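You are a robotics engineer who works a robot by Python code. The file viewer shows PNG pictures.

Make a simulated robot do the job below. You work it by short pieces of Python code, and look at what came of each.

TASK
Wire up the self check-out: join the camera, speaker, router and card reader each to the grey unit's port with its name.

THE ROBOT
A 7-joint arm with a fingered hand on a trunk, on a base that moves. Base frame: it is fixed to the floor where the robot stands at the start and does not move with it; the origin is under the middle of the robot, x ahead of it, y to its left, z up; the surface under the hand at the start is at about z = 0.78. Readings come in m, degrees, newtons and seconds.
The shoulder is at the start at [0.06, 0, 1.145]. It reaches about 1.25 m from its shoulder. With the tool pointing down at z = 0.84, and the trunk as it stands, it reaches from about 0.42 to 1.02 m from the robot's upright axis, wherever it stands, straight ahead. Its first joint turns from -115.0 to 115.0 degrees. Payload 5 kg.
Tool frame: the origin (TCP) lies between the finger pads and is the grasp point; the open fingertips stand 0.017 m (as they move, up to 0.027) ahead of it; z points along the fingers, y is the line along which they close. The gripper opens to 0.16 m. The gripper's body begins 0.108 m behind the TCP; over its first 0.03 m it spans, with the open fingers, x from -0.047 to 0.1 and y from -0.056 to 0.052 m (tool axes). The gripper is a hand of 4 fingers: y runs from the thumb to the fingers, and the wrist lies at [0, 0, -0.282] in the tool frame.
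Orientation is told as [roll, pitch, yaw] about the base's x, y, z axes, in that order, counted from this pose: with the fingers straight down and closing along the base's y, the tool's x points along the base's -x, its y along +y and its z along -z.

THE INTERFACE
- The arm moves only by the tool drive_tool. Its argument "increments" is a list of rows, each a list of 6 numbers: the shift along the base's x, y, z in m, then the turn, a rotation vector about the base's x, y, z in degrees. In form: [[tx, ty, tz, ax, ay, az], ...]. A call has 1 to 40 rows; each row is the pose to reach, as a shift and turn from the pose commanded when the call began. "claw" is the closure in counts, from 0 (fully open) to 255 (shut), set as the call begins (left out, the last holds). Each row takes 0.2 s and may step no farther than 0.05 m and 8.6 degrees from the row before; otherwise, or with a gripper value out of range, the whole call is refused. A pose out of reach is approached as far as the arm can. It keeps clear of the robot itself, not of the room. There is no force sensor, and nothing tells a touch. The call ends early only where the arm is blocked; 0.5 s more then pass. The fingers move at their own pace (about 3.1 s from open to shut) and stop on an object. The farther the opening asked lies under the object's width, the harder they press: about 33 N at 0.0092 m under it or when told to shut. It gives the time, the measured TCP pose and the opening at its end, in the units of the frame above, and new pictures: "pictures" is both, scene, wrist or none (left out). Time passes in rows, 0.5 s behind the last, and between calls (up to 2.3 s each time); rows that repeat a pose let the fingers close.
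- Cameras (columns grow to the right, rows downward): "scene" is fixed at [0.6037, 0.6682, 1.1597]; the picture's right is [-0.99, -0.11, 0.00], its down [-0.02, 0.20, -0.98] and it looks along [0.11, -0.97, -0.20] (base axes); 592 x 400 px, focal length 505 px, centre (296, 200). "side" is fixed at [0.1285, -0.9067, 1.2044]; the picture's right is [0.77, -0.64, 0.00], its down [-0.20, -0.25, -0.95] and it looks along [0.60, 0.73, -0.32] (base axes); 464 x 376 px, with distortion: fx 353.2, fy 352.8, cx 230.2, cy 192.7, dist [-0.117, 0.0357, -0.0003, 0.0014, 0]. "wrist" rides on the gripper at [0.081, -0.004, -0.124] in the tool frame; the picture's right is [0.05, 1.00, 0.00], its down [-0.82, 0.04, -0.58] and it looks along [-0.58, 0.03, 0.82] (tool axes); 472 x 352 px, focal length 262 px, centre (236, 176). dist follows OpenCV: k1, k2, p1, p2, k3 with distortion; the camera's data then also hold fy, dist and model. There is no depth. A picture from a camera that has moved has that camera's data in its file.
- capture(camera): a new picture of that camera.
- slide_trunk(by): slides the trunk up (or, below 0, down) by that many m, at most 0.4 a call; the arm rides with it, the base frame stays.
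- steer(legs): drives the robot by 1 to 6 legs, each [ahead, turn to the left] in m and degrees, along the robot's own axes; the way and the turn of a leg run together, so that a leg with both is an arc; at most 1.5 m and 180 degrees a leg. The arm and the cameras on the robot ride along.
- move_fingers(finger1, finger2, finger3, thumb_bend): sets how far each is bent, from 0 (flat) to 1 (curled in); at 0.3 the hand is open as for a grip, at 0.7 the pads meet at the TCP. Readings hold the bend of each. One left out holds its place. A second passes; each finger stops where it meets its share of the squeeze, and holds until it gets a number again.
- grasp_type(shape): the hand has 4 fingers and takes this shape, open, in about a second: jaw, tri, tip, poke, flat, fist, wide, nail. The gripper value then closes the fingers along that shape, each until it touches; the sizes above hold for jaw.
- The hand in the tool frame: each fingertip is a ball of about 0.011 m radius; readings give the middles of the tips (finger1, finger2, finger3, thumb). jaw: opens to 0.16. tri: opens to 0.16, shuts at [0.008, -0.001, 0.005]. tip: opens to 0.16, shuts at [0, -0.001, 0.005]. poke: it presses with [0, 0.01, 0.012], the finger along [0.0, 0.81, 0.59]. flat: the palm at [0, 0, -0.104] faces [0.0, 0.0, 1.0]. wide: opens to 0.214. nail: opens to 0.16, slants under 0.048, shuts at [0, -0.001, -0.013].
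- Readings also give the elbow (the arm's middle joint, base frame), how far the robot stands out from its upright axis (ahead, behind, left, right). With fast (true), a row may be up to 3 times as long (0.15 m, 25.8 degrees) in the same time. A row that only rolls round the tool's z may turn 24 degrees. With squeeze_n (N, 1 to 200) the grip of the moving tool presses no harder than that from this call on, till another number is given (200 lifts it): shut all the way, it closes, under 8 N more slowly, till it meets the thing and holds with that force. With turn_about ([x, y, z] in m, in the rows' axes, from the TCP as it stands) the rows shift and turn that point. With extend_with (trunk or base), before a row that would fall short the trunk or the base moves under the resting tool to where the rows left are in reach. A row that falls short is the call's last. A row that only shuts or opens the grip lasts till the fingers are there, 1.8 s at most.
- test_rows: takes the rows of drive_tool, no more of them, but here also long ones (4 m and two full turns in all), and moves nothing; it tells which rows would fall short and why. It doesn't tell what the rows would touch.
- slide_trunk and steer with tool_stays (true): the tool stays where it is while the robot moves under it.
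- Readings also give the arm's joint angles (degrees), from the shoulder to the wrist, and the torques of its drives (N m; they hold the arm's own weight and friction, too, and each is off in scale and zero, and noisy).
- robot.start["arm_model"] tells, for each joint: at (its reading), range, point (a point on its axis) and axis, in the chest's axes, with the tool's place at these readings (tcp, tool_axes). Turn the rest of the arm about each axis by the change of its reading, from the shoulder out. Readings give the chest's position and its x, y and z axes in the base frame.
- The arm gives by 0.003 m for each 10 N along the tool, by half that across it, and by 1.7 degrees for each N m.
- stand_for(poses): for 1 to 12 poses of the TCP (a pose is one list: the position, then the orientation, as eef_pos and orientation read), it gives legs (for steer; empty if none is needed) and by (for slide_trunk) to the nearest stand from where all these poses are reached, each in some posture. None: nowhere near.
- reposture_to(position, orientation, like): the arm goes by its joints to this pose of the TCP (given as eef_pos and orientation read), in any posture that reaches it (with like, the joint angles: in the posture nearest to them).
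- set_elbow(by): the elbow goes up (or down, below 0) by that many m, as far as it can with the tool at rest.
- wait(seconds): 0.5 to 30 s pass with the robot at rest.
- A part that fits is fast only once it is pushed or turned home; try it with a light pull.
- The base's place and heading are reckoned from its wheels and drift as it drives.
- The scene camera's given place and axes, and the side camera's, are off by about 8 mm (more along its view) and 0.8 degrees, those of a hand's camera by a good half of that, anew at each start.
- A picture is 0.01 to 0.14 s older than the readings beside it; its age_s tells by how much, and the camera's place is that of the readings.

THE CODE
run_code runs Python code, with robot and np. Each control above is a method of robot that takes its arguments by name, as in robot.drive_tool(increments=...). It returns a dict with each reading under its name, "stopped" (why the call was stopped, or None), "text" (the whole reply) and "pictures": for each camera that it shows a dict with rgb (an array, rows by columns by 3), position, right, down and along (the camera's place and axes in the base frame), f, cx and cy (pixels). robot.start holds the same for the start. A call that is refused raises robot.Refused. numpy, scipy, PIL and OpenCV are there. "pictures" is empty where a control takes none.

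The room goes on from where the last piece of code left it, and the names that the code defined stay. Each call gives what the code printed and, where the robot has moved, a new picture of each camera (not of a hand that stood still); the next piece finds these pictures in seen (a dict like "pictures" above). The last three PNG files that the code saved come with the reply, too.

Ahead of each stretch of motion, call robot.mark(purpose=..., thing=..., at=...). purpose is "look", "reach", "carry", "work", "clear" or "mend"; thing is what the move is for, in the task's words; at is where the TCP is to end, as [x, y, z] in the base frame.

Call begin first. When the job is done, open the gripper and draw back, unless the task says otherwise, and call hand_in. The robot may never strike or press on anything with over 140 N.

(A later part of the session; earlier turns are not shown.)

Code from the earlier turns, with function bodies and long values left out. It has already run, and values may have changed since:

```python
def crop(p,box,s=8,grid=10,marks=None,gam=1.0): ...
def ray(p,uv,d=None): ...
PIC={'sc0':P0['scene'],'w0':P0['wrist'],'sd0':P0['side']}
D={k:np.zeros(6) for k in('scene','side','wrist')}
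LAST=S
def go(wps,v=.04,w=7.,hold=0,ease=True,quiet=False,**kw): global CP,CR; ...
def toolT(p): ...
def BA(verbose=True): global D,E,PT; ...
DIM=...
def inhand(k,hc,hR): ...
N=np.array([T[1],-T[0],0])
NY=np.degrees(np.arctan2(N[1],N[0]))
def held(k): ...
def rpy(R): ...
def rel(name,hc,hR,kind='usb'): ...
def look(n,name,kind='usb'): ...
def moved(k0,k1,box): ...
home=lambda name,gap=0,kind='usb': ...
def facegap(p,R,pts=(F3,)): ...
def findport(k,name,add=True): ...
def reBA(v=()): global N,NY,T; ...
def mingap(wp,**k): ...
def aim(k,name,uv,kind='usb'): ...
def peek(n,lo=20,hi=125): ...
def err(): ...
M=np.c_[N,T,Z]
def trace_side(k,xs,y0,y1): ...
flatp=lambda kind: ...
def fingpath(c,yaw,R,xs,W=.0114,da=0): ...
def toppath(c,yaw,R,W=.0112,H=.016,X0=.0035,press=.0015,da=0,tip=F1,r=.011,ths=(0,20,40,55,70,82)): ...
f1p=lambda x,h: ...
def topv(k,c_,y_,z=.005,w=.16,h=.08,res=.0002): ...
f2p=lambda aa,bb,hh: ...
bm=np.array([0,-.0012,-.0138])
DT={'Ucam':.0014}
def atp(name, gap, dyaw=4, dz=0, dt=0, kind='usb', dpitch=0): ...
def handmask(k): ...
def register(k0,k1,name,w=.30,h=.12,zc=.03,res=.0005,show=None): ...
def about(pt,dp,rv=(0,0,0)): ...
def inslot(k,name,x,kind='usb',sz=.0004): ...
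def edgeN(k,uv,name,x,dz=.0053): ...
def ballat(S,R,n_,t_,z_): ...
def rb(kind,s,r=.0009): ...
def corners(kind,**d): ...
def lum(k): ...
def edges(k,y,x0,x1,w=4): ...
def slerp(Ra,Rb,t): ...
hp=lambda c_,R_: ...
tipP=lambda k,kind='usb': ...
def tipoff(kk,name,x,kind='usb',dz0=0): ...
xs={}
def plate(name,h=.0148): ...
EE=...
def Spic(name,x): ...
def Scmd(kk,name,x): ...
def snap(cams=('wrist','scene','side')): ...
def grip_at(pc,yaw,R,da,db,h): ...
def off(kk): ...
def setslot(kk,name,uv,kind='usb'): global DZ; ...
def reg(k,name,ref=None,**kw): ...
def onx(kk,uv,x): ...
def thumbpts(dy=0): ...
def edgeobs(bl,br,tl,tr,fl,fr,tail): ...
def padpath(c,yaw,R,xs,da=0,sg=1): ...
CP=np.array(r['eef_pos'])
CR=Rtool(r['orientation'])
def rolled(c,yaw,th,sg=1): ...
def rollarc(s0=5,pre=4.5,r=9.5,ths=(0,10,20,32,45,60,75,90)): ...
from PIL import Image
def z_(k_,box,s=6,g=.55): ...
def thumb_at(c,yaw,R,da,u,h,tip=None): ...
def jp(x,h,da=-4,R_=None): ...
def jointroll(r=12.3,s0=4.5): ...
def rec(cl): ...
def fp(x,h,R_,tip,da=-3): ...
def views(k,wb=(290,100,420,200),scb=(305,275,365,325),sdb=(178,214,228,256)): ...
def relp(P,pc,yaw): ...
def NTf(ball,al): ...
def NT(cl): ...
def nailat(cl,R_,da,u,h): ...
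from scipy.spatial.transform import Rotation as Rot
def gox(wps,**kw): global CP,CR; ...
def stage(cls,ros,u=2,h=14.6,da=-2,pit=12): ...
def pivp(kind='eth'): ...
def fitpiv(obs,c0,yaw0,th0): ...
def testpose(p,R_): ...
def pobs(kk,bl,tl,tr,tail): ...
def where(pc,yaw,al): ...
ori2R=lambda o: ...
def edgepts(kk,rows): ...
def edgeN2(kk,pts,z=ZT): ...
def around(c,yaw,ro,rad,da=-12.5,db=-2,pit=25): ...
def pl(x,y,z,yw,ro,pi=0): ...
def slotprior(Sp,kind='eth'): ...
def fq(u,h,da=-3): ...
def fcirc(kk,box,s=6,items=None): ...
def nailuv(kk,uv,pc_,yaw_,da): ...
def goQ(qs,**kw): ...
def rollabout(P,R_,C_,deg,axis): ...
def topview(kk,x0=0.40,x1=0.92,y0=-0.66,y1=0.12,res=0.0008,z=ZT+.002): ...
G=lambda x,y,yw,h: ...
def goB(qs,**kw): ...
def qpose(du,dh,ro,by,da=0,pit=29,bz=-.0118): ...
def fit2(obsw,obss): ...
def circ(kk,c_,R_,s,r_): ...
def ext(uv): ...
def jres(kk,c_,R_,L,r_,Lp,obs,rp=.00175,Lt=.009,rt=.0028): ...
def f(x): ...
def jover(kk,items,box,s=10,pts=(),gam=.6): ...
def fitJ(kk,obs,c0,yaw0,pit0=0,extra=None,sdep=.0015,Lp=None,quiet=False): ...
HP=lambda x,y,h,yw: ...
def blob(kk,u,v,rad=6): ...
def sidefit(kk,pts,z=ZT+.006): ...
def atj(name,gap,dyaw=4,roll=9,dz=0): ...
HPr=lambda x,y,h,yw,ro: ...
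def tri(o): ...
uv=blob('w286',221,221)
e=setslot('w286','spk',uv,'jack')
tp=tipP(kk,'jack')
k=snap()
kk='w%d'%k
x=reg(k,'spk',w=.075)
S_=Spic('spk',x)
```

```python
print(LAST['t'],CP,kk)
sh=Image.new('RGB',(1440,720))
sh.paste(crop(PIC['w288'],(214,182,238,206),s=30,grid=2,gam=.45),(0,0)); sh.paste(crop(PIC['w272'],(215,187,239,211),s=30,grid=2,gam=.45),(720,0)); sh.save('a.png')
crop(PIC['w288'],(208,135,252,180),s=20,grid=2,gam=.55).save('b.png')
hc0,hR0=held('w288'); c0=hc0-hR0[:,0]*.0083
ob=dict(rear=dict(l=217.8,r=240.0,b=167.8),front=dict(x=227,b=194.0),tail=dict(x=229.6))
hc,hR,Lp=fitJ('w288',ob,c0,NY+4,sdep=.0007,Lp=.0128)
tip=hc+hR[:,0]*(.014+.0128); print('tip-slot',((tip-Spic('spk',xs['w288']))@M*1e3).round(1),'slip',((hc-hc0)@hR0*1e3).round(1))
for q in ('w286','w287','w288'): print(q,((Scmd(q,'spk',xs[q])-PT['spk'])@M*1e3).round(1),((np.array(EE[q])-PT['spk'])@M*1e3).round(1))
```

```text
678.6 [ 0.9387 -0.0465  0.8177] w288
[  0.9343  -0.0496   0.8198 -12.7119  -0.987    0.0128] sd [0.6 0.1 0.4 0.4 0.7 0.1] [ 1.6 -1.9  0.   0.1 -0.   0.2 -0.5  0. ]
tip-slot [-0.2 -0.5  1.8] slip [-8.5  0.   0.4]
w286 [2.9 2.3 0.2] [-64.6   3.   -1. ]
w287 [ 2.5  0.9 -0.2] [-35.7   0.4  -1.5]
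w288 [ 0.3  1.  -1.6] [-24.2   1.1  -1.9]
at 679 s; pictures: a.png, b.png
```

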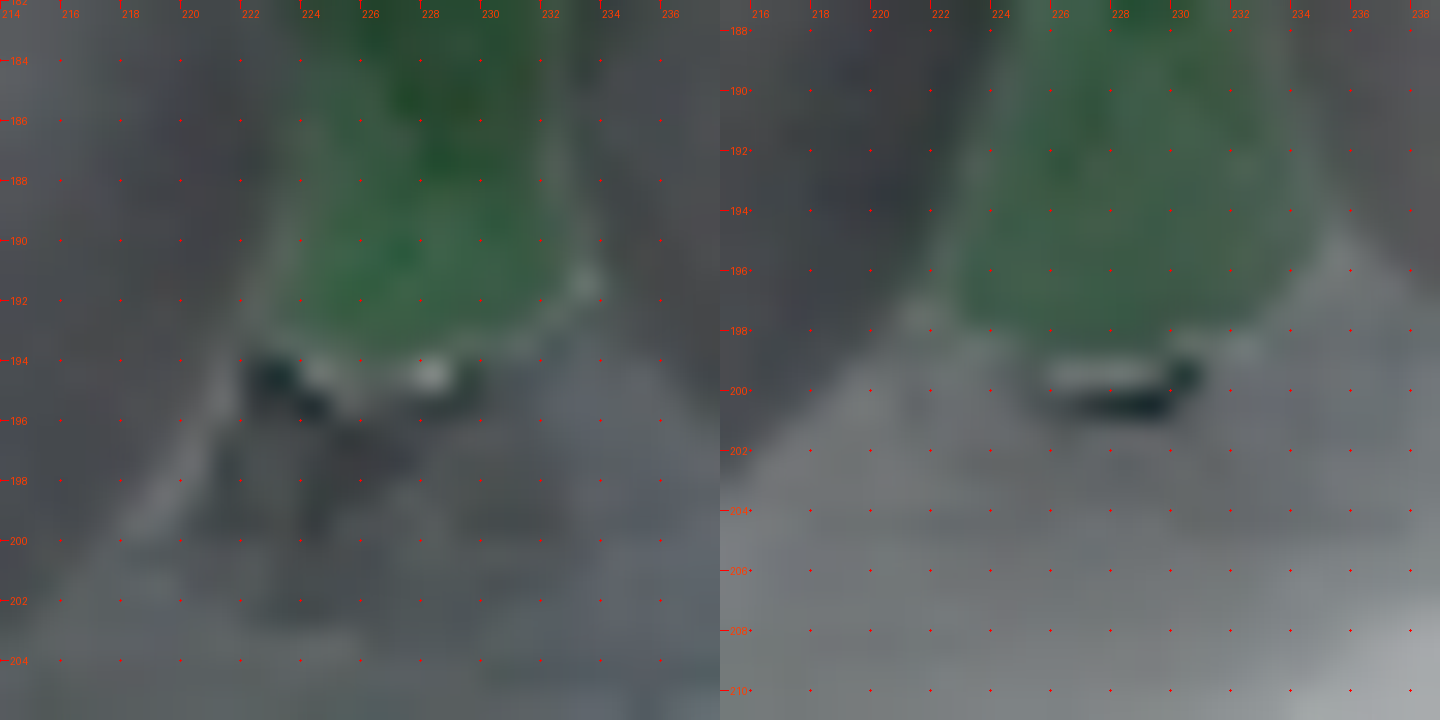

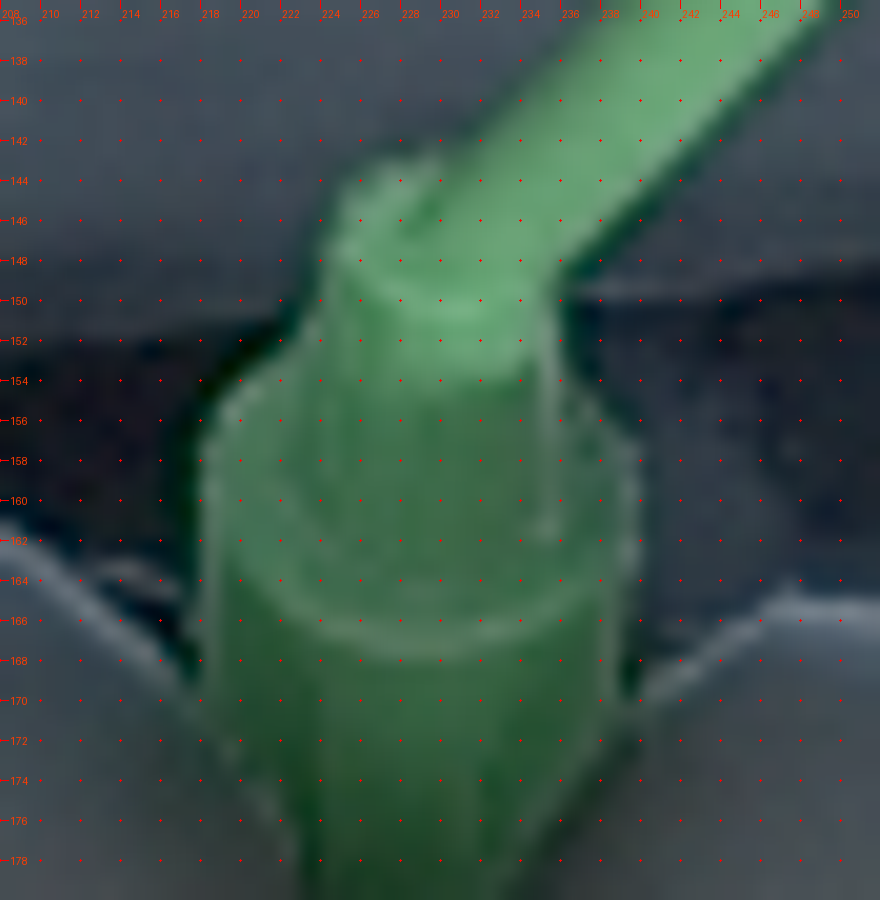

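```python
HC,HR=inhand('w288',hc,hR); tp=tipP('w288','jack')+off('w288')
robot.mark(purpose='mend',thing="green plug at the speaker's port, lined up anew",at=[float(x) for x in CP-N*.005])
ax=hR[:,0]
def rollplug(dp,deg):
    Q=Rot.from_rotvec(ax*np.radians(deg)).as_matrix(); t_=tp+(CP-np.array(LAST['eef_pos']))
    return (t_+Q@(CP-t_)+M@np.array(dp)*1e-3,Q@CR)
go([rollplug((-4.5,0,0),0),rollplug((-5.5,-.3,-1.3),8)],v=.005,w=4,ease=False,quiet=True)
k=snap(); kk='w%d'%k; x=reg(k,'spk',w=.075); tipoff(kk,'spk',x,'jack'); err(); print(facegap(CP,CR),LAST['joint torques'])
S_=Spic('spk',x); jover(kk,[held(kk)],(205,140,255,215),14,pts=[S_],gam=.6).save('a.png'); crop(PIC[kk],(214,184,238,208),s=30,grid=2,gam=.5).save('c.png'); crop(PIC['sc%d'%k],(50,260,190,360),s=8).save('b.png')
```

```text
snap 289
face shift T,Z,N mm, roll,yaw [ 0.85  0.55  0.44 -0.02  0.06] corr 0.9 15780
tip - slot N,T,Z [-6.1 -0.7 -0.2]
short by N,T,Z [ 2.1  1.7 -0.5]
[0.013] [0.7, -50.18, -11.89, -12.08, 0.81, -0.43, -0.42]
at 680 s; pictures: scene, wrist, side, a.png, c.png, b.png
```

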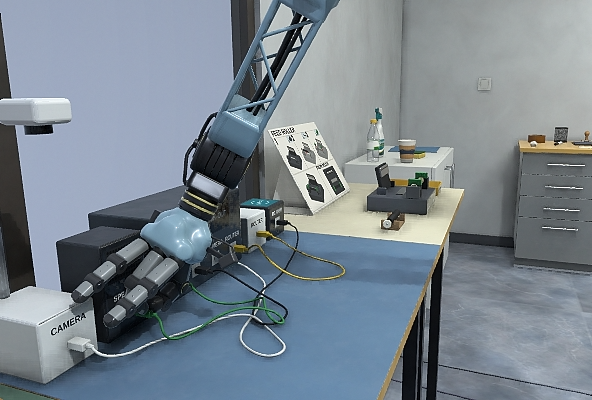

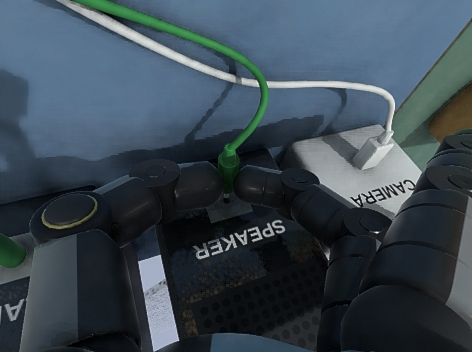

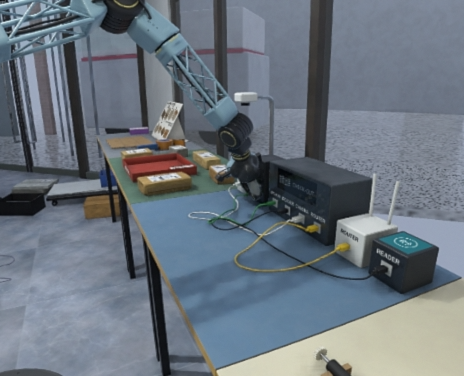

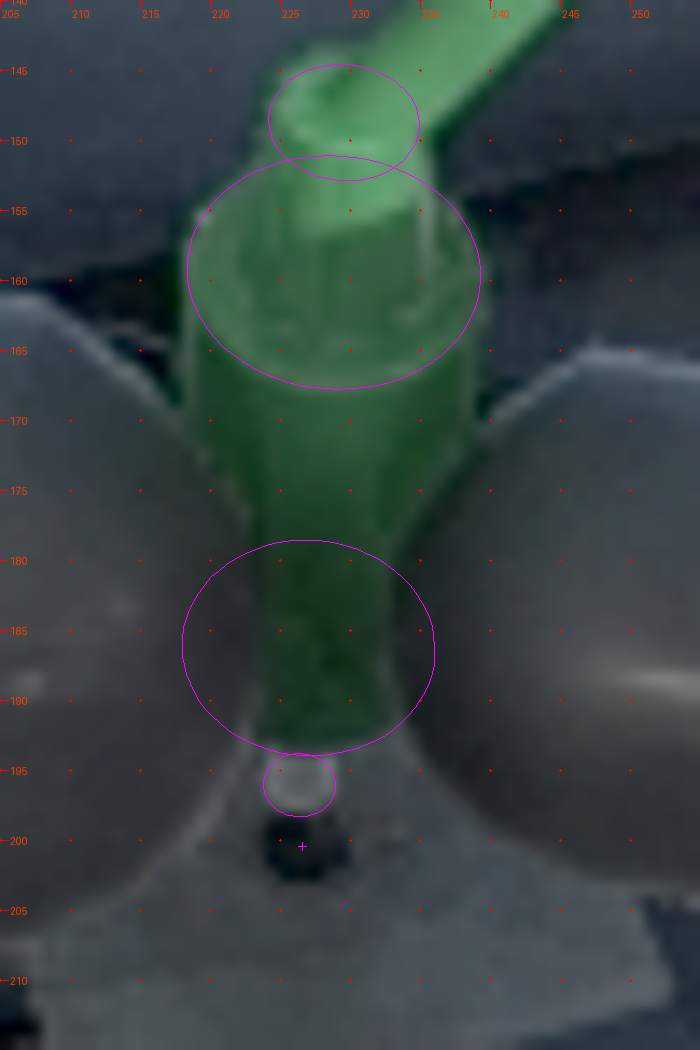

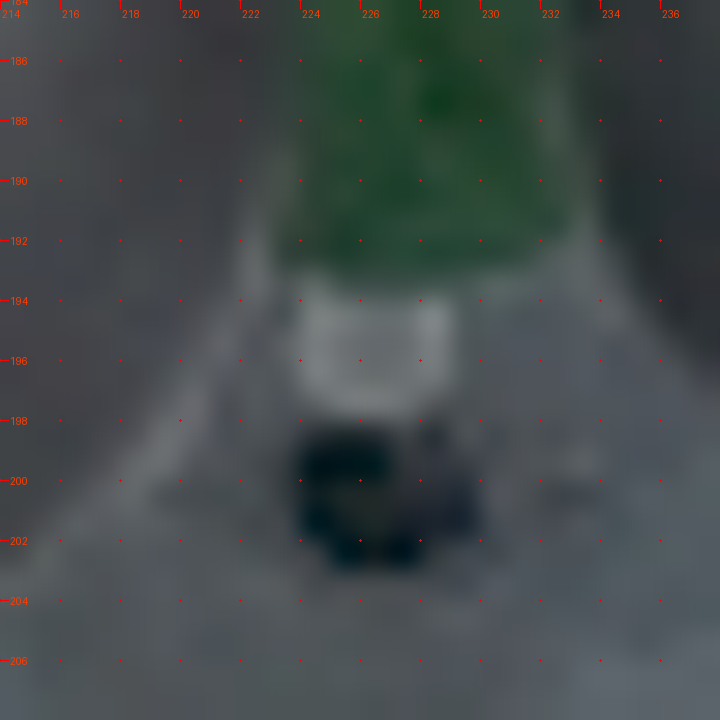

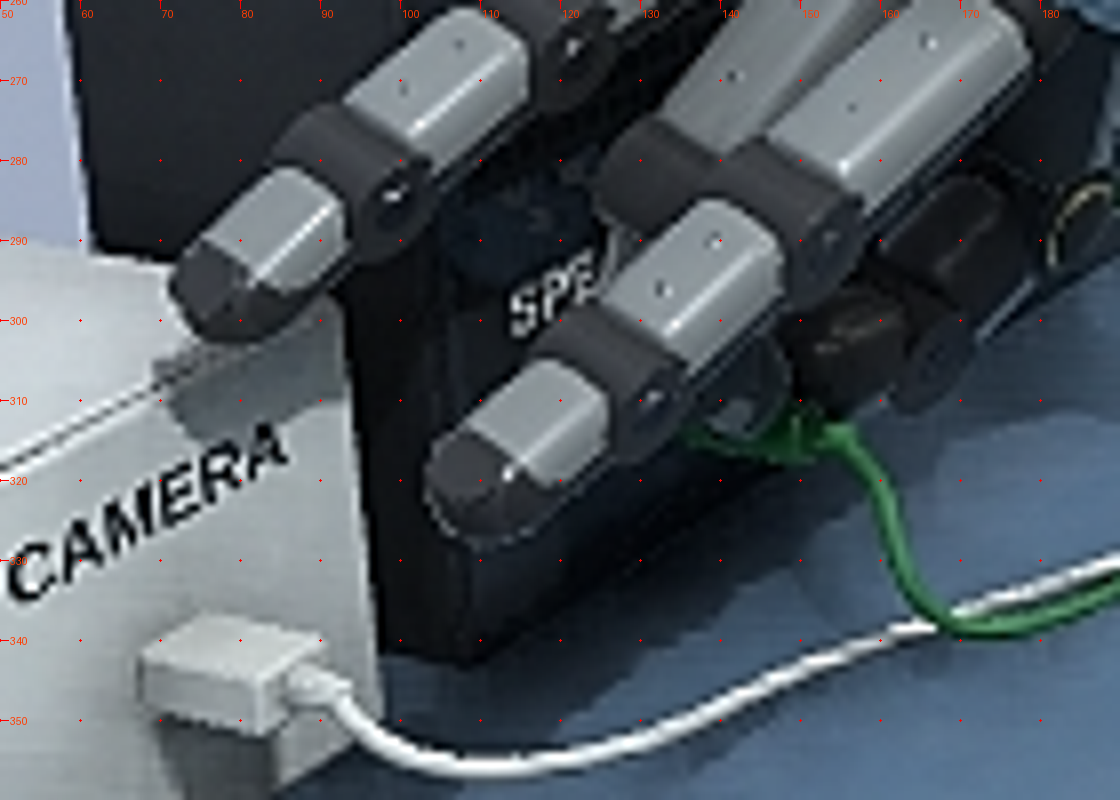

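```python
tp=tipP(kk,'jack')
go([about(tp,(4.5,.5,.1))],v=.003,ease=False,quiet=True)
k=snap(); kk='w%d'%k; x=reg(k,'spk',w=.075); tipoff(kk,'spk',x,'jack'); err(); print(LAST['joint torques'])
S_=Spic('spk',x); jover(kk,[held(kk)],(205,140,255,215),12,pts=[S_],gam=.6).save('a.png'); crop(PIC[kk],(214,184,238,208),s=30,grid=2,gam=.5).save('c.png')
```

```text
snap 290
face shift T,Z,N mm, roll,yaw [ 1.06  1.39  0.58 -0.15 -0.03] corr 0.83 14793
tip - slot N,T,Z [-1.4 -0.5 -0.4]
short by N,T,Z [1.7 1.3 1.7]
[1.04, -53.22, -12.66, -13.23, 0.97, -0.41, -0.42]
at 681 s; pictures: scene, wrist, side, a.png, c.png
```

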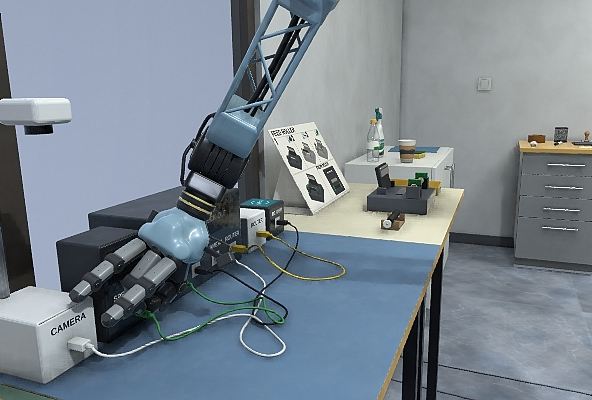

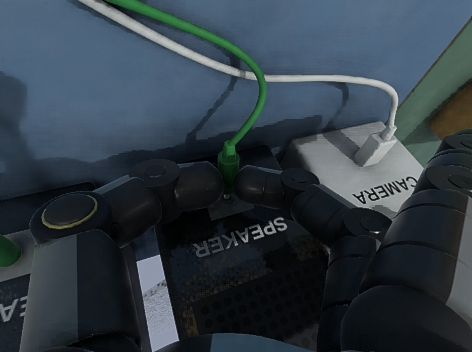

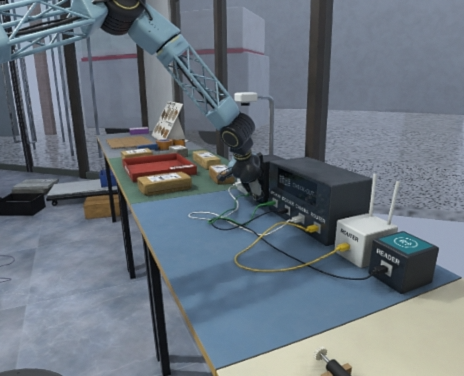

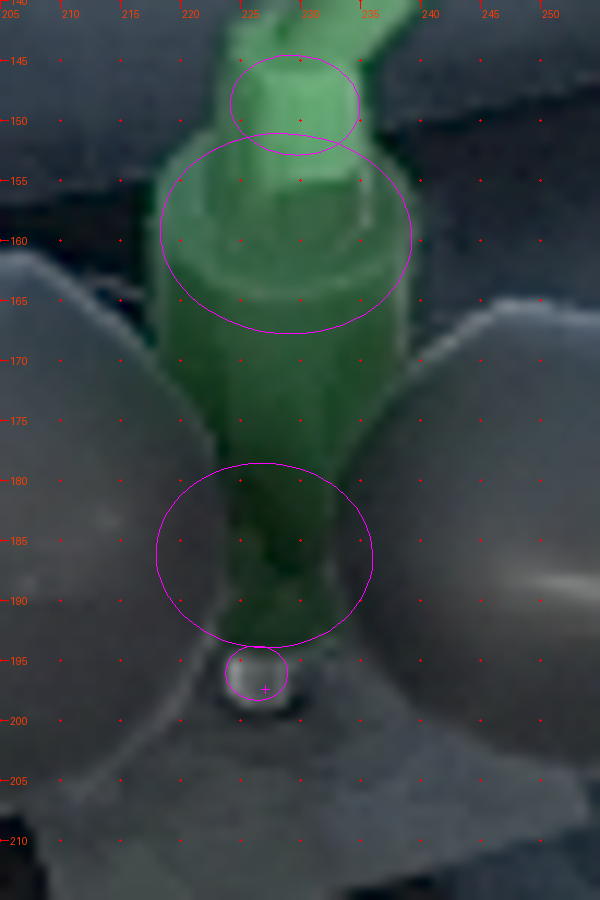

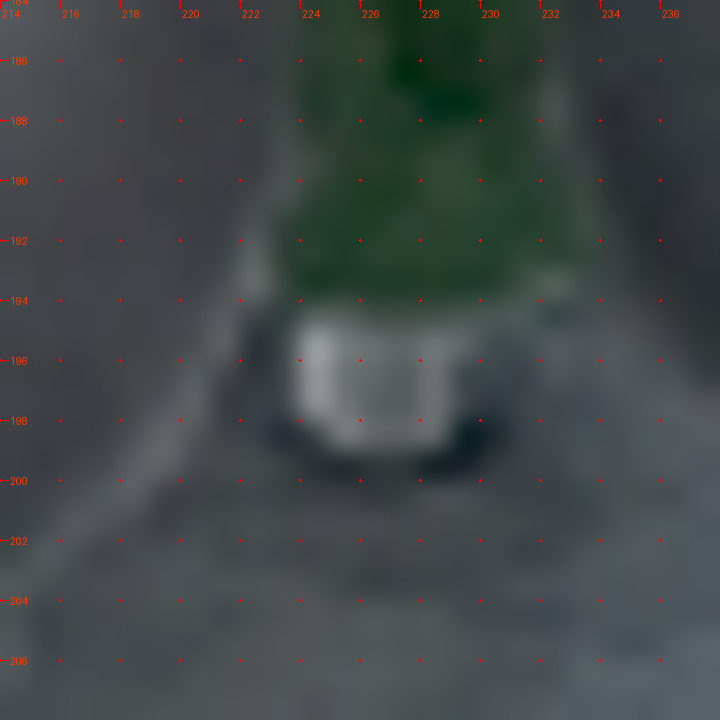

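```python
robot.mark(purpose='work',thing="green plug into the speaker's port",at=[float(x) for x in CP+N*.012])
tp=tipP(kk,'jack')
go([about(tp,(5,.3,.7))],v=.003,ease=False,quiet=True)
k=snap(); kk='w%d'%k; x=reg(k,'spk',w=.075); tipoff(kk,'spk',x,'jack'); err(); print(LAST['joint torques'])
S_=Spic('spk',x); jover(kk,[held(kk)],(205,135,255,215),12,pts=[S_],gam=.6).save('a.png'); crop(PIC[kk],(214,182,238,206),s=30,grid=2,gam=.5).save('c.png'); crop(PIC['sc%d'%k],(50,260,190,360),s=8).save('b.png')
```

```text
snap 291
face shift T,Z,N mm, roll,yaw [ 1.52 -1.04  0.77 -0.16  0.07] corr 0.82 14298
tip - slot N,T,Z [ 3.5 -0.4  0.8]
short by N,T,Z [0.4 1.3 1.2]
[0.84, -51.74, -12.72, -12.97, 0.99, -0.29, -0.5]
at 682 s; pictures: scene, wrist, side, a.png, c.png, b.png
```

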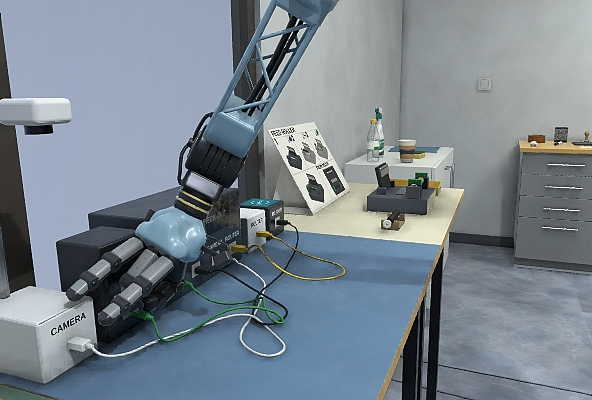

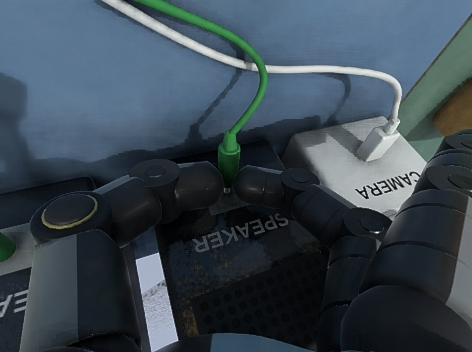

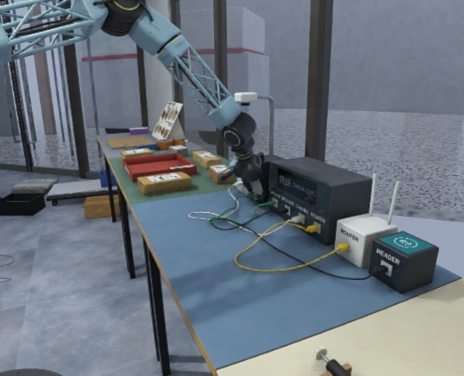

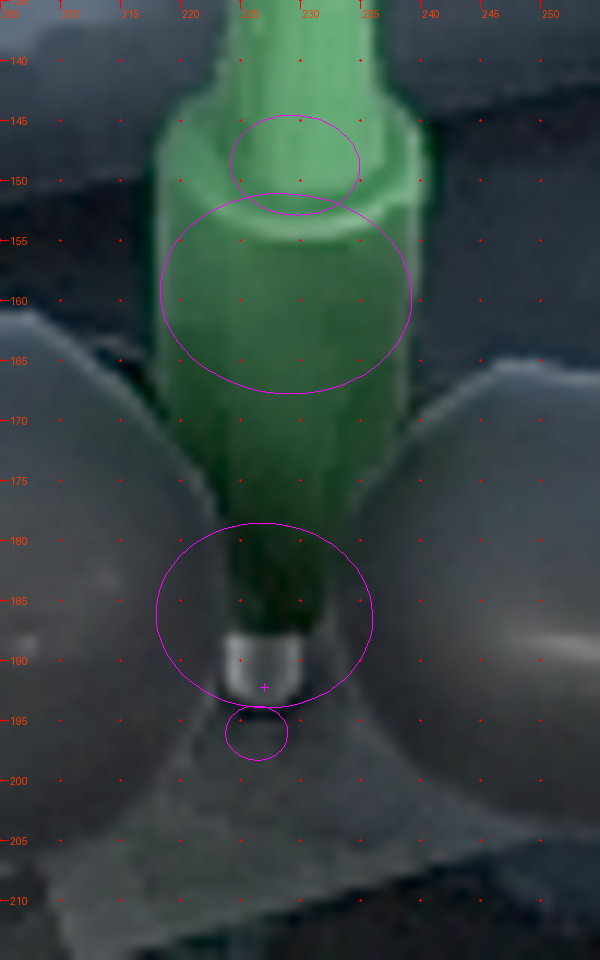

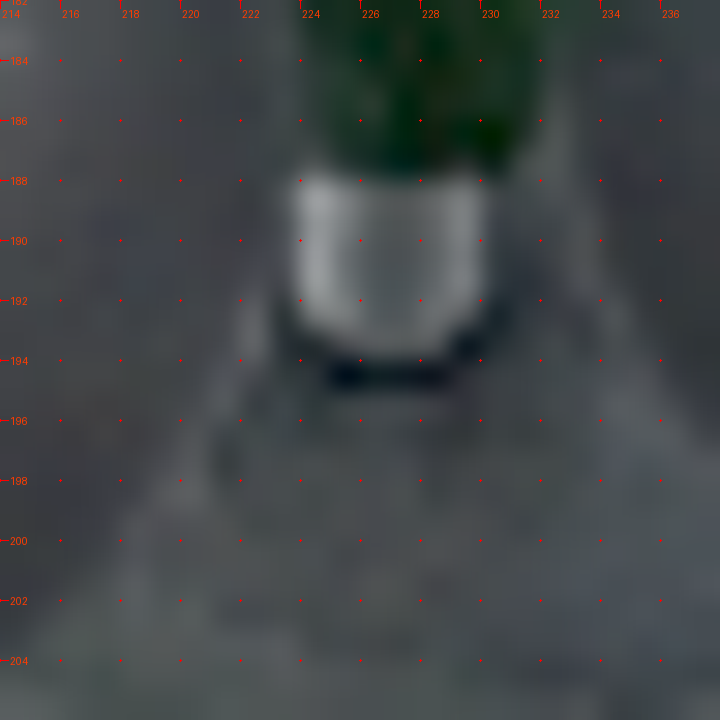

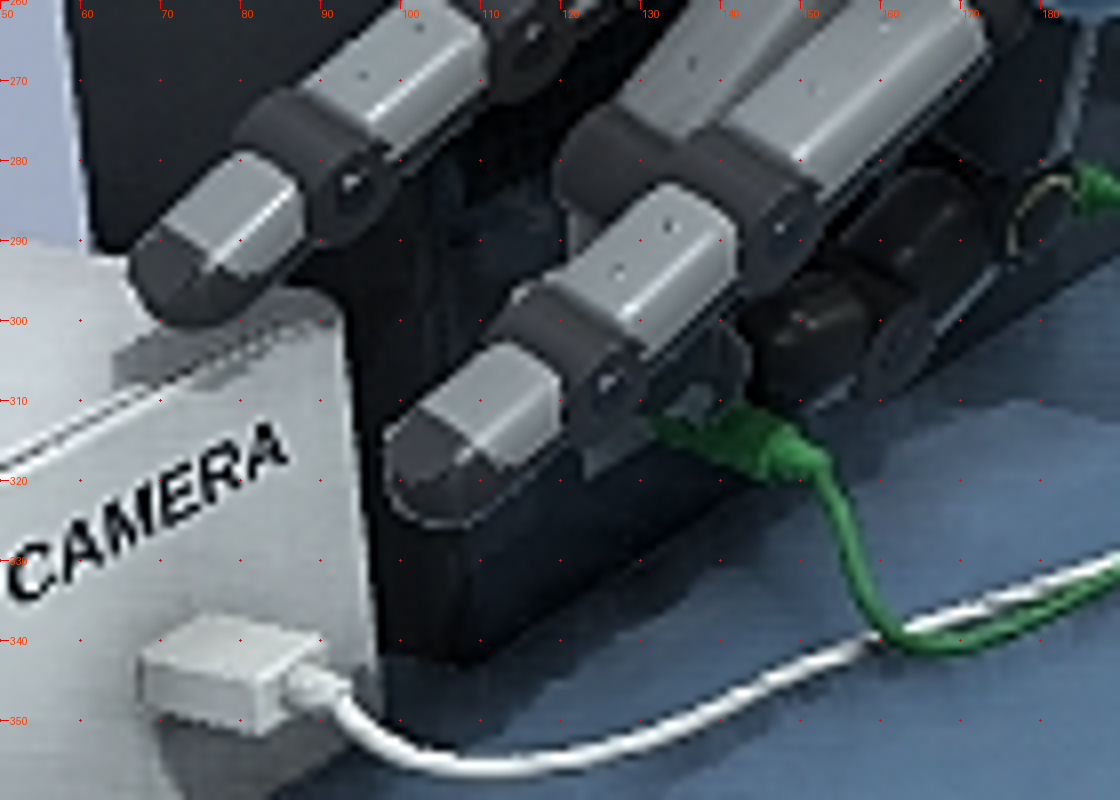

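```python
k=snap(); kk='w%d'%k; print(k)
Image.fromarray(PIC[kk]['rgb']).resize((944,704),Image.BICUBIC).save('a.png')
crop(PIC[kk],(190,125,270,215),11,5,gam=.6).save('b.png')
im1=Image.fromarray(PIC['sc%d'%k]['rgb']);im2=Image.fromarray(PIC['sd%d'%k]['rgb'])
im=Image.new('RGB',(1056,400));im.paste(im1,(0,0));im.paste(im2,(592,0));im.resize((1584,600),Image.BICUBIC).save('c.png')
```

```text
snap 292
292
at 682 s; pictures: a.png, b.png, c.png
```

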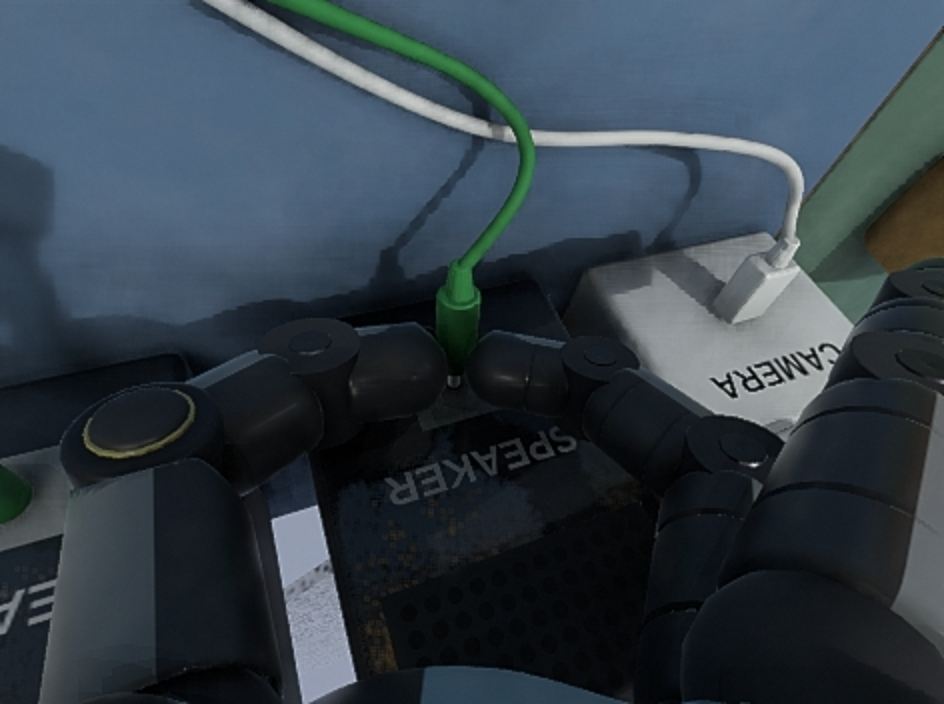

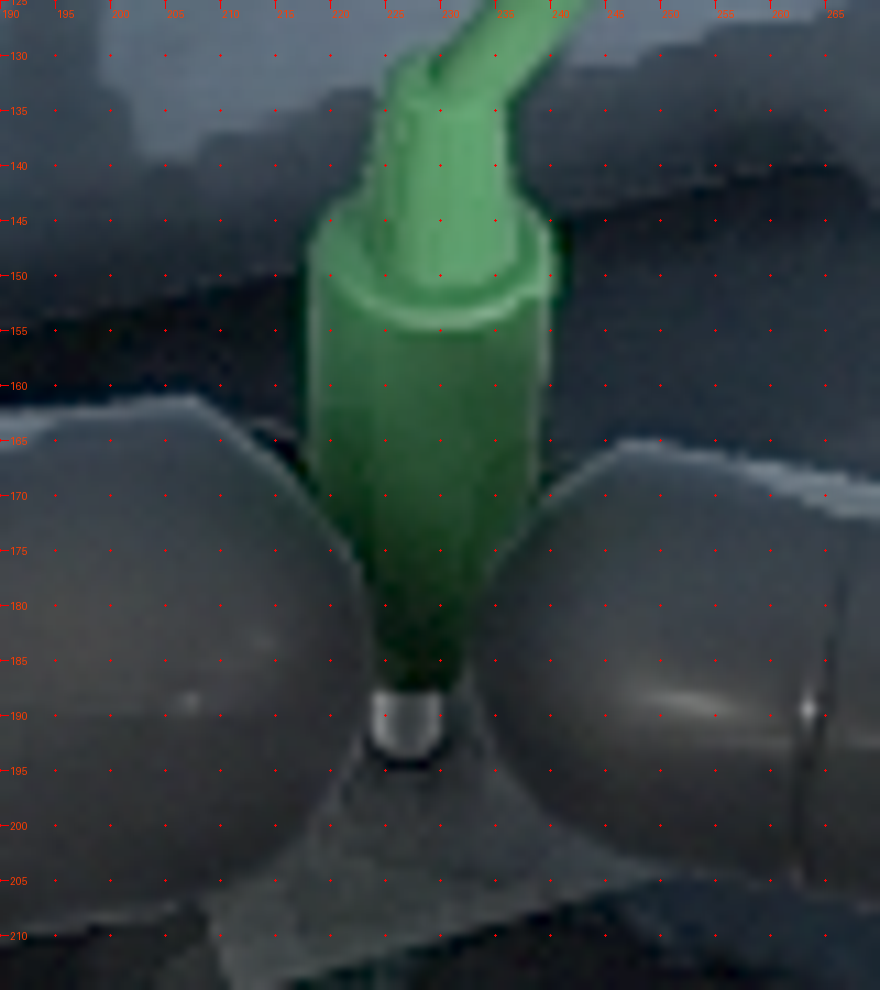

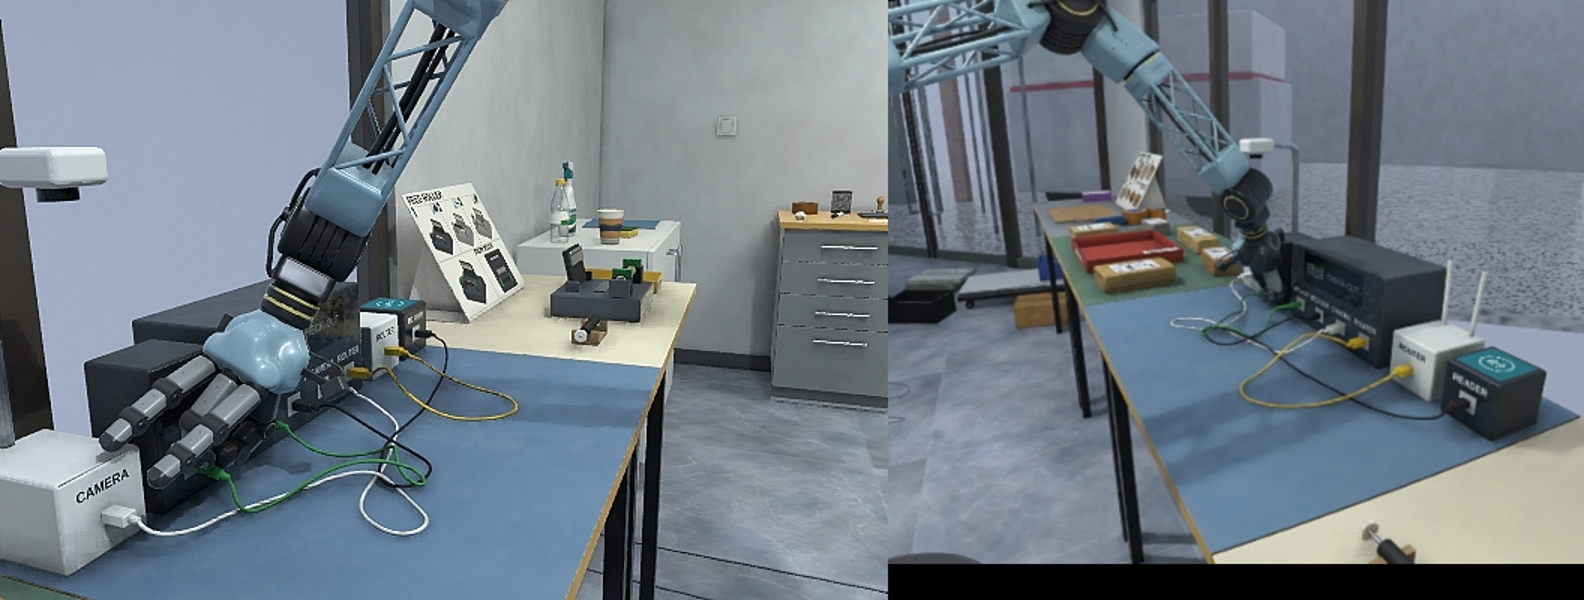

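```python
crop(PIC['sc%d'%k],(95,270,185,350),11,10,gam=.6).save('a.png')
crop(PIC['w288'],(190,125,270,215),11,5,gam=.6).save('b.png')
crop(PIC['w286'],(190,125,270,225),10,5,gam=.6).save('c.png')
for j in range(284,293):
    print(j,EE.get('w%d'%j), xs.get('w%d'%j), 'sc%d'%j in PIC)
print(DT,DZ,DIM,bm)
```

```text
284 (0.5203, -0.4523, 0.7866) None True
285 (0.5222, -0.4449, 0.814) None True
286 (0.8979, -0.0347, 0.8181) [ 0.     -0.7638  0.      0.      0.    ] True
287 (0.9249, -0.0452, 0.8176) [ 2.081  -0.8001  1.7414 -0.0697  0.0189] True
288 (0.9362, -0.0477, 0.8172) [ 0.4626 -0.6094  1.4792 -0.0791  0.0462] True
289 (0.9309, -0.0461, 0.8172) [ 0.8489 -0.2134  0.4394 -0.0207  0.0632] True
290 (0.9359, -0.0466, 0.8151) [ 1.0579  0.6245  0.5753 -0.1451 -0.0339] True
291 (0.942, -0.0481, 0.8163) [ 1.5162 -1.8038  0.7695 -0.1569  0.0696] True
292 (0.942, -0.0481, 0.8163) None True
{'Ucam': 0.0014, 'Urdr': 0.00041933840139342463, 'Urtr': 0.0024513039393872812, 'Uspk': 0.0015129088980635717, 'a1': 0.0014, 'a2': 0.0014, 'cam': 0.0014, 'g1': 0.0014, 'g1t': 0.0014, 'g2': 0.0014, 'g2t': 0.0014, 'k1': 0.0014, 'k2': 0.0014, 'rdr': 0.0026, 'rtr': 0.0015681182237648967, 'sBL': 0.0014, 'sBR': 0.0014, 'sTL': 0.0014, 'sTR': 0.0014, 'spk': 0.00041299273412632466, 'w1': 0.0014, 'w1f': 0.0014, 'w1r': 0.0014, 'w2': 0.0014, 'w2f': 0.0014, 'w2r': 0.0014, 'y1': 0.0014, 'y2': 0.0014} -0.763845445196365 {'usb': (0.027, 0.016, 0.0112, 0.0075, 0.012, 0.0045), 'eth': (0.027, 0.016, 0.0112, 0.0135, 0.0117, 0.008), 'jack': (0.028, 0.0115, 0.0115, 0.0128, 0.0035, 0.0035)} [ 0.     -0.0012 -0.0138]
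at 682 s; pictures: a.png, b.png, c.png
```

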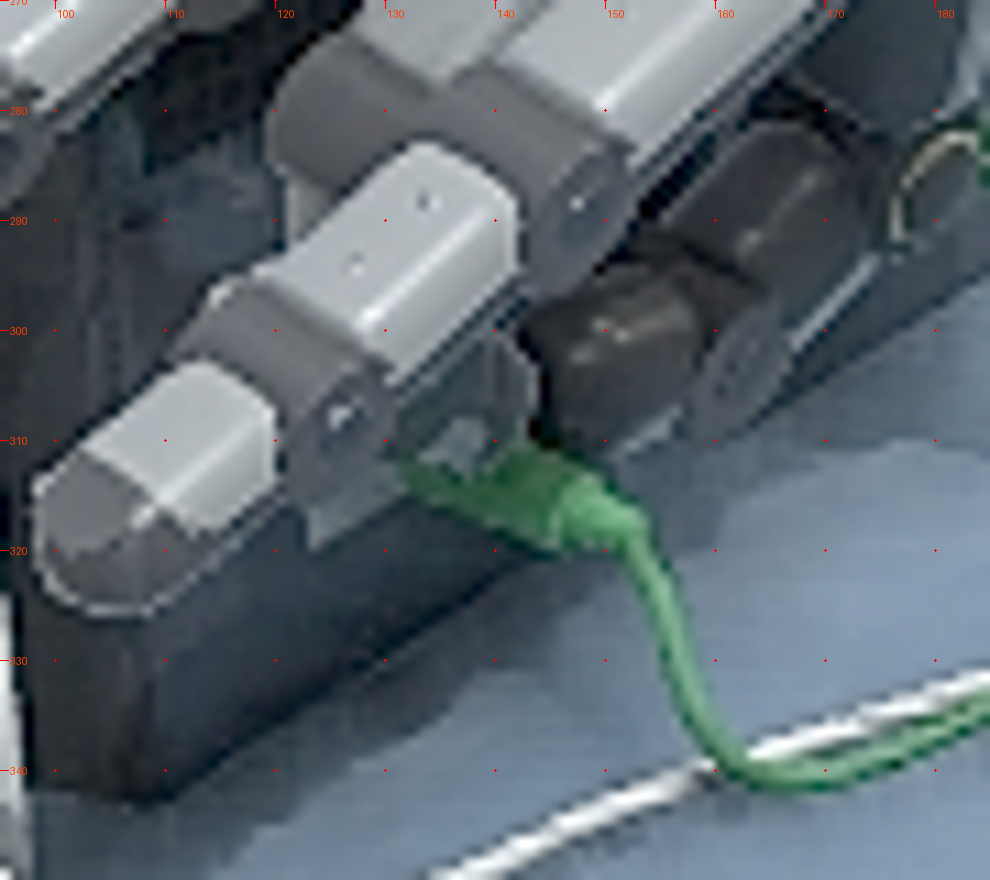

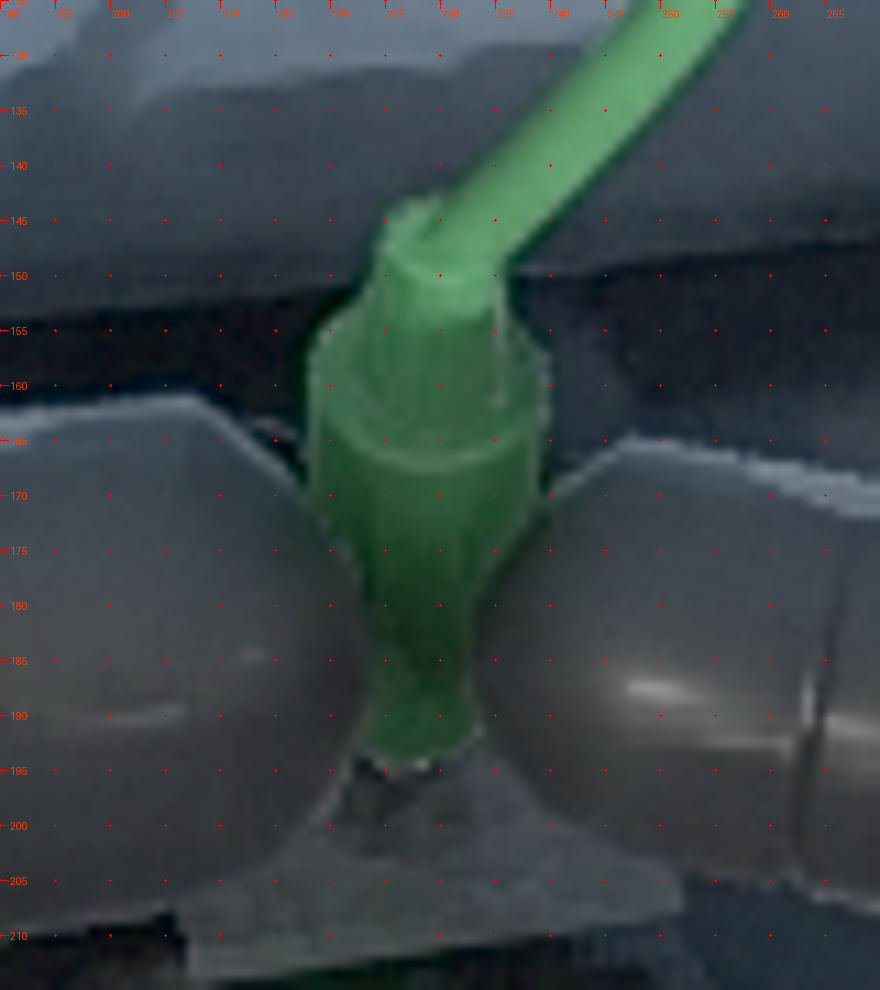

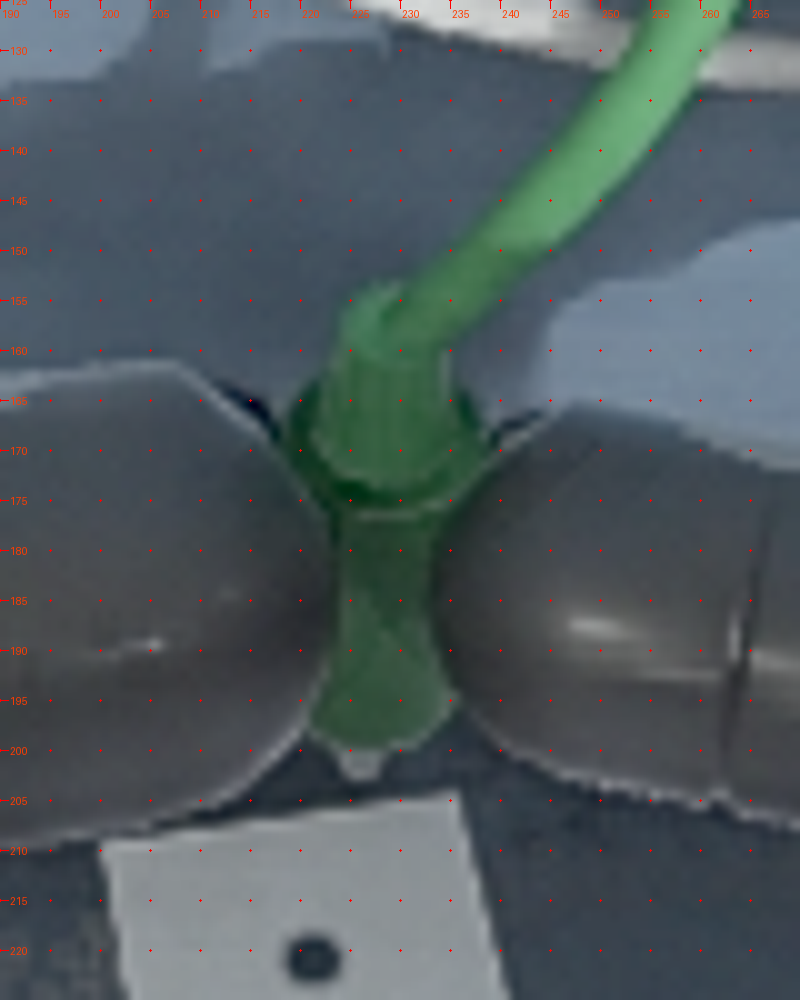

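```python
x=reg(292,'spk',w=.075)
Sp=Spic('spk',x)
hc0,hR0=held('w292')
print('stale centre',((hc0-Sp)@M*1e3).round(1), Rot.from_matrix(hR0).as_euler('xyz',degrees=True))
obs=dict(rear=dict(l=218.0,r=240.8,b=154.9),front=dict(b=188.0),pin=dict(x=227.0,b=194.0),tail=dict(t=129.2,l=223.5,r=236.3))
for drop in ([],['tail']):
  ob={k_:v for k_,v in obs.items() if k_ not in drop}
  for sd_ in (.001,.004):
    c_,R_,Lp_=fitJ('w292',ob,hc0-N*.005,NY+4,-8,sdep=sd_,Lp=.0128)
    tip=c_+R_[:,0]*(.014+.0128)
    print(drop,sd_,'tip',((tip-Sp)@M*1e3).round(1),'centre',((c_-Sp)@M*1e3).round(1),'axis NTZ',(R_[:,0]@M).round(3))
Rt,pt=toolT(PIC['w292'])
f=np.array(LAST['fingertips'])
print('balls',[(((pt+Rt@f[i])-Sp)@M*1e3).round(1) for i in range(4)])
jover('w292',[(c_,R_)],(190,125,270,215),11,pts=[Sp]).save('a.png')
```

```text
face shift T,Z,N mm, roll,yaw [ 1.53 -1.05  0.8  -0.15  0.1 ] corr 0.82 14298
stale centre [-23.3  -2.    0.5] [  8.0491  -0.7111 -12.577 ]
[  0.9303  -0.0473   0.8167 -13.9666  -5.733    0.0128] sd [0.7 0.1 0.5 0.3 0.5 0.1] [ 1.2 -1.9  0.6 -1.5  0.2  0.9 -0.   2.6 -2.  -1.5 -0.2]
[] 0.001 tip [-4.1 -1.1  2.1] centre [-30.8  -2.1  -0.6] axis NTZ [0.994 0.037 0.1  ]
[  0.9273  -0.0475   0.8185 -13.5055  -4.5785   0.0128] sd [1.3 0.1 0.8 0.4 0.6 0.1] [ 0.3 -1.1  1.5 -0.9  0.2  0.6 -1.1  2.1 -1.5 -1.3 -0.1]
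[] 0.004 tip [-6.9 -1.9  3.4] centre [-33.6  -3.1   1.3] axis NTZ [0.996 0.045 0.08 ]
[  0.9307  -0.0473   0.8164 -14.1788  -5.8411   0.0128] sd [0.8 0.1 0.5 0.4 0.5 0.1] [ 1.7 -1.7  0.5 -1.5  0.   1.  -1.  -0.2]
['tail'] 0.001 tip [-3.7 -1.1  1.9] centre [-30.3  -1.9  -0.8] axis NTZ [0.994 0.033 0.102]
[  0.9264  -0.0475   0.819  -13.6805  -4.6337   0.0128] sd [1.9 0.1 1.1 0.4 0.7 0.1] [ 0.5 -0.5  0.3 -1.   0.   0.7 -1.5 -0.2]
['tail'] 0.004 tip [-7.8 -2.2  3.9] centre [-34.5  -3.3   1.8] axis NTZ [0.996 0.042 0.081]
balls [array([-62.6, 111.8,  45.3]), array([-26.1,   7.6,  14.4]), array([ -8.2, 109.5,  71.2]), array([-24.2, -19.1,   5.5])]
at 682 s; pictures: a.png
```

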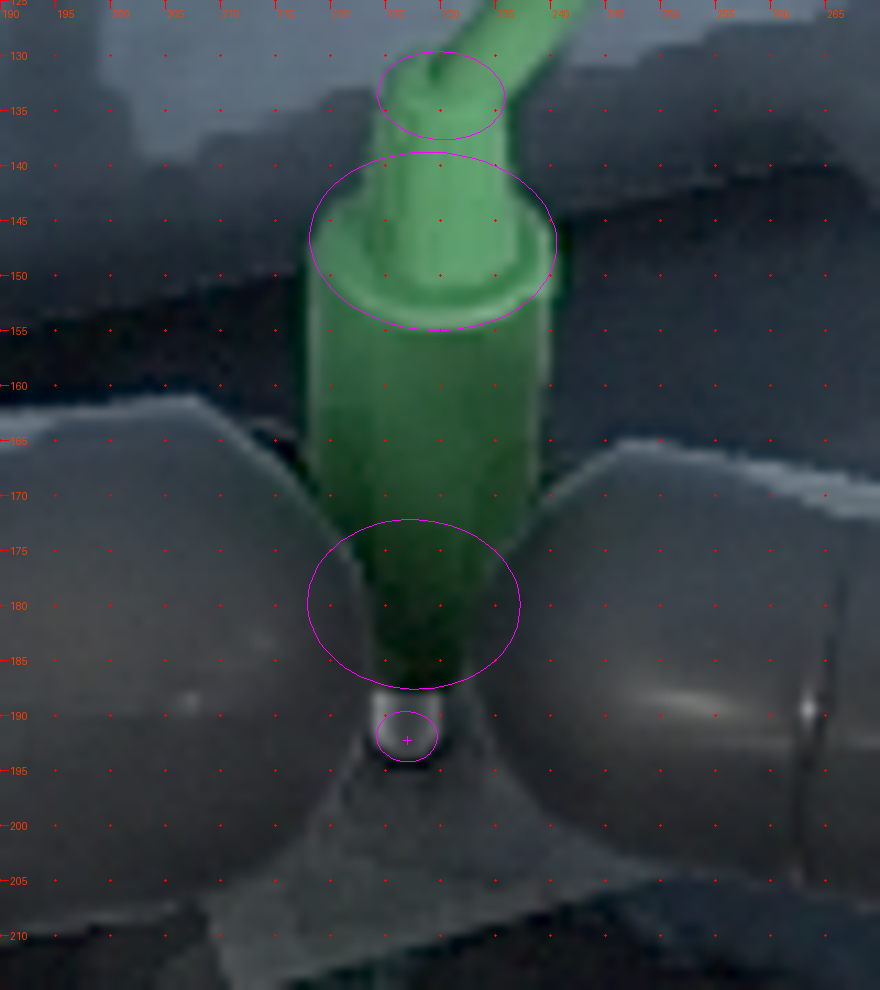

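```python
ims=[crop(PIC['w%d'%j],(205,150,250,215),8,5,gam=.55) for j in (287,288,289,290)]
im=Image.new('RGB',(360*4,520))
for i,q in enumerate(ims): im.paste(q,(360*i,0))
im.save('a.png')
ims=[crop(PIC['sc%d'%j],(120,295,165,330),8,10,gam=.55) for j in (287,288,289,290,291)]
im=Image.new('RGB',(360*3,560))
for i,q in enumerate(ims): im.paste(q,(360*(i%3),280*(i//3)))
im.save('b.png')
for j in range(255,284):
    if 'w%d'%j in PIC: print(j,EE.get('w%d'%j), np.round(xs.get('w%d'%j,np.zeros(1)),1))
```

```text
255 (0.8334, -0.3794, 0.824) [-0.9  0.3  0.8  0.   0.4]
256 (0.8379, -0.3806, 0.8238) [-0.6  0.8  0.4  0.1  0.1]
257 (0.8386, -0.3814, 0.8239) [-1.2 -0.3  0.8  0.1  0.4]
258 (0.8203, -0.3775, 0.8212) [-1.4 -0.4  0.4  0.1  0.6]
259 (0.8193, -0.3764, 0.8135) [-1.6 -1.  -0.5  0.   0.5]
260 (0.832, -0.3812, 0.8134) [-1.1 -1.4  0.4 -0.   0.6]
261 (0.8492, -0.3824, 0.8084) [-1.7 -1.2 -0.9 -0.  -0.5]
262 (0.8448, -0.3821, 0.8089) [-1.2 -0.7 -0.6 -0.1 -0.5]
263 (0.8079, -0.3751, 0.8652) [-1.  -2.4  0.  -0.   0. ]
264 (0.458, -0.491, 0.8171) [0.]
265 (0.4587, -0.4943, 0.7867) [0.]
266 (0.4597, -0.494, 0.785) [0.]
267 (0.4594, -0.4947, 0.8035) [0.]
268 (0.457, -0.4934, 0.8132) [0.]
269 (0.7147, -0.2283, 0.8885) [0.]
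270 (0.8612, -0.1588, 0.8181) [ 0.  -0.2  0.   0.   0. ]
271 (0.8894, -0.1653, 0.817) [ 0.4 -0.7  0.8 -0.2 -0.9]
272 (0.8955, -0.1673, 0.8175) [ 0.2 -1.1  0.3  0.  -0.3]
273 (0.9017, -0.1686, 0.8182) [ 0.1 -0.9  0.3  0.  -0. ]
274 (0.9031, -0.1687, 0.8172) [0.]
275 (0.9072, -0.1701, 0.8181) [-1.   0.3  0.3  0.  -0.1]
276 (0.9046, -0.171, 0.8182) [ 0.1 -0.1 -0.7 -0.  -0.1]
277 (0.9008, -0.1666, 0.8074) [-0.3 -0.5  0.5 -0.1 -1.4]
278 (0.905, -0.1678, 0.8073) [0.]
279 (0.9113, -0.1688, 0.807) [ 0.4 -1.2 -0.3 -0.1 -1.4]
280 (0.9126, -0.17, 0.8056) [-0.3  0.7 -0.8 -0.2 -1. ]
281 (0.9099, -0.169, 0.8071) [ 0.7 -0.5  1.1 -0.1 -1.2]
282 (0.8705, -0.163, 0.866) [0.]
283 (0.5207, -0.4478, 0.8133) [0.]
at 682 s; pictures: a.png, b.png
```

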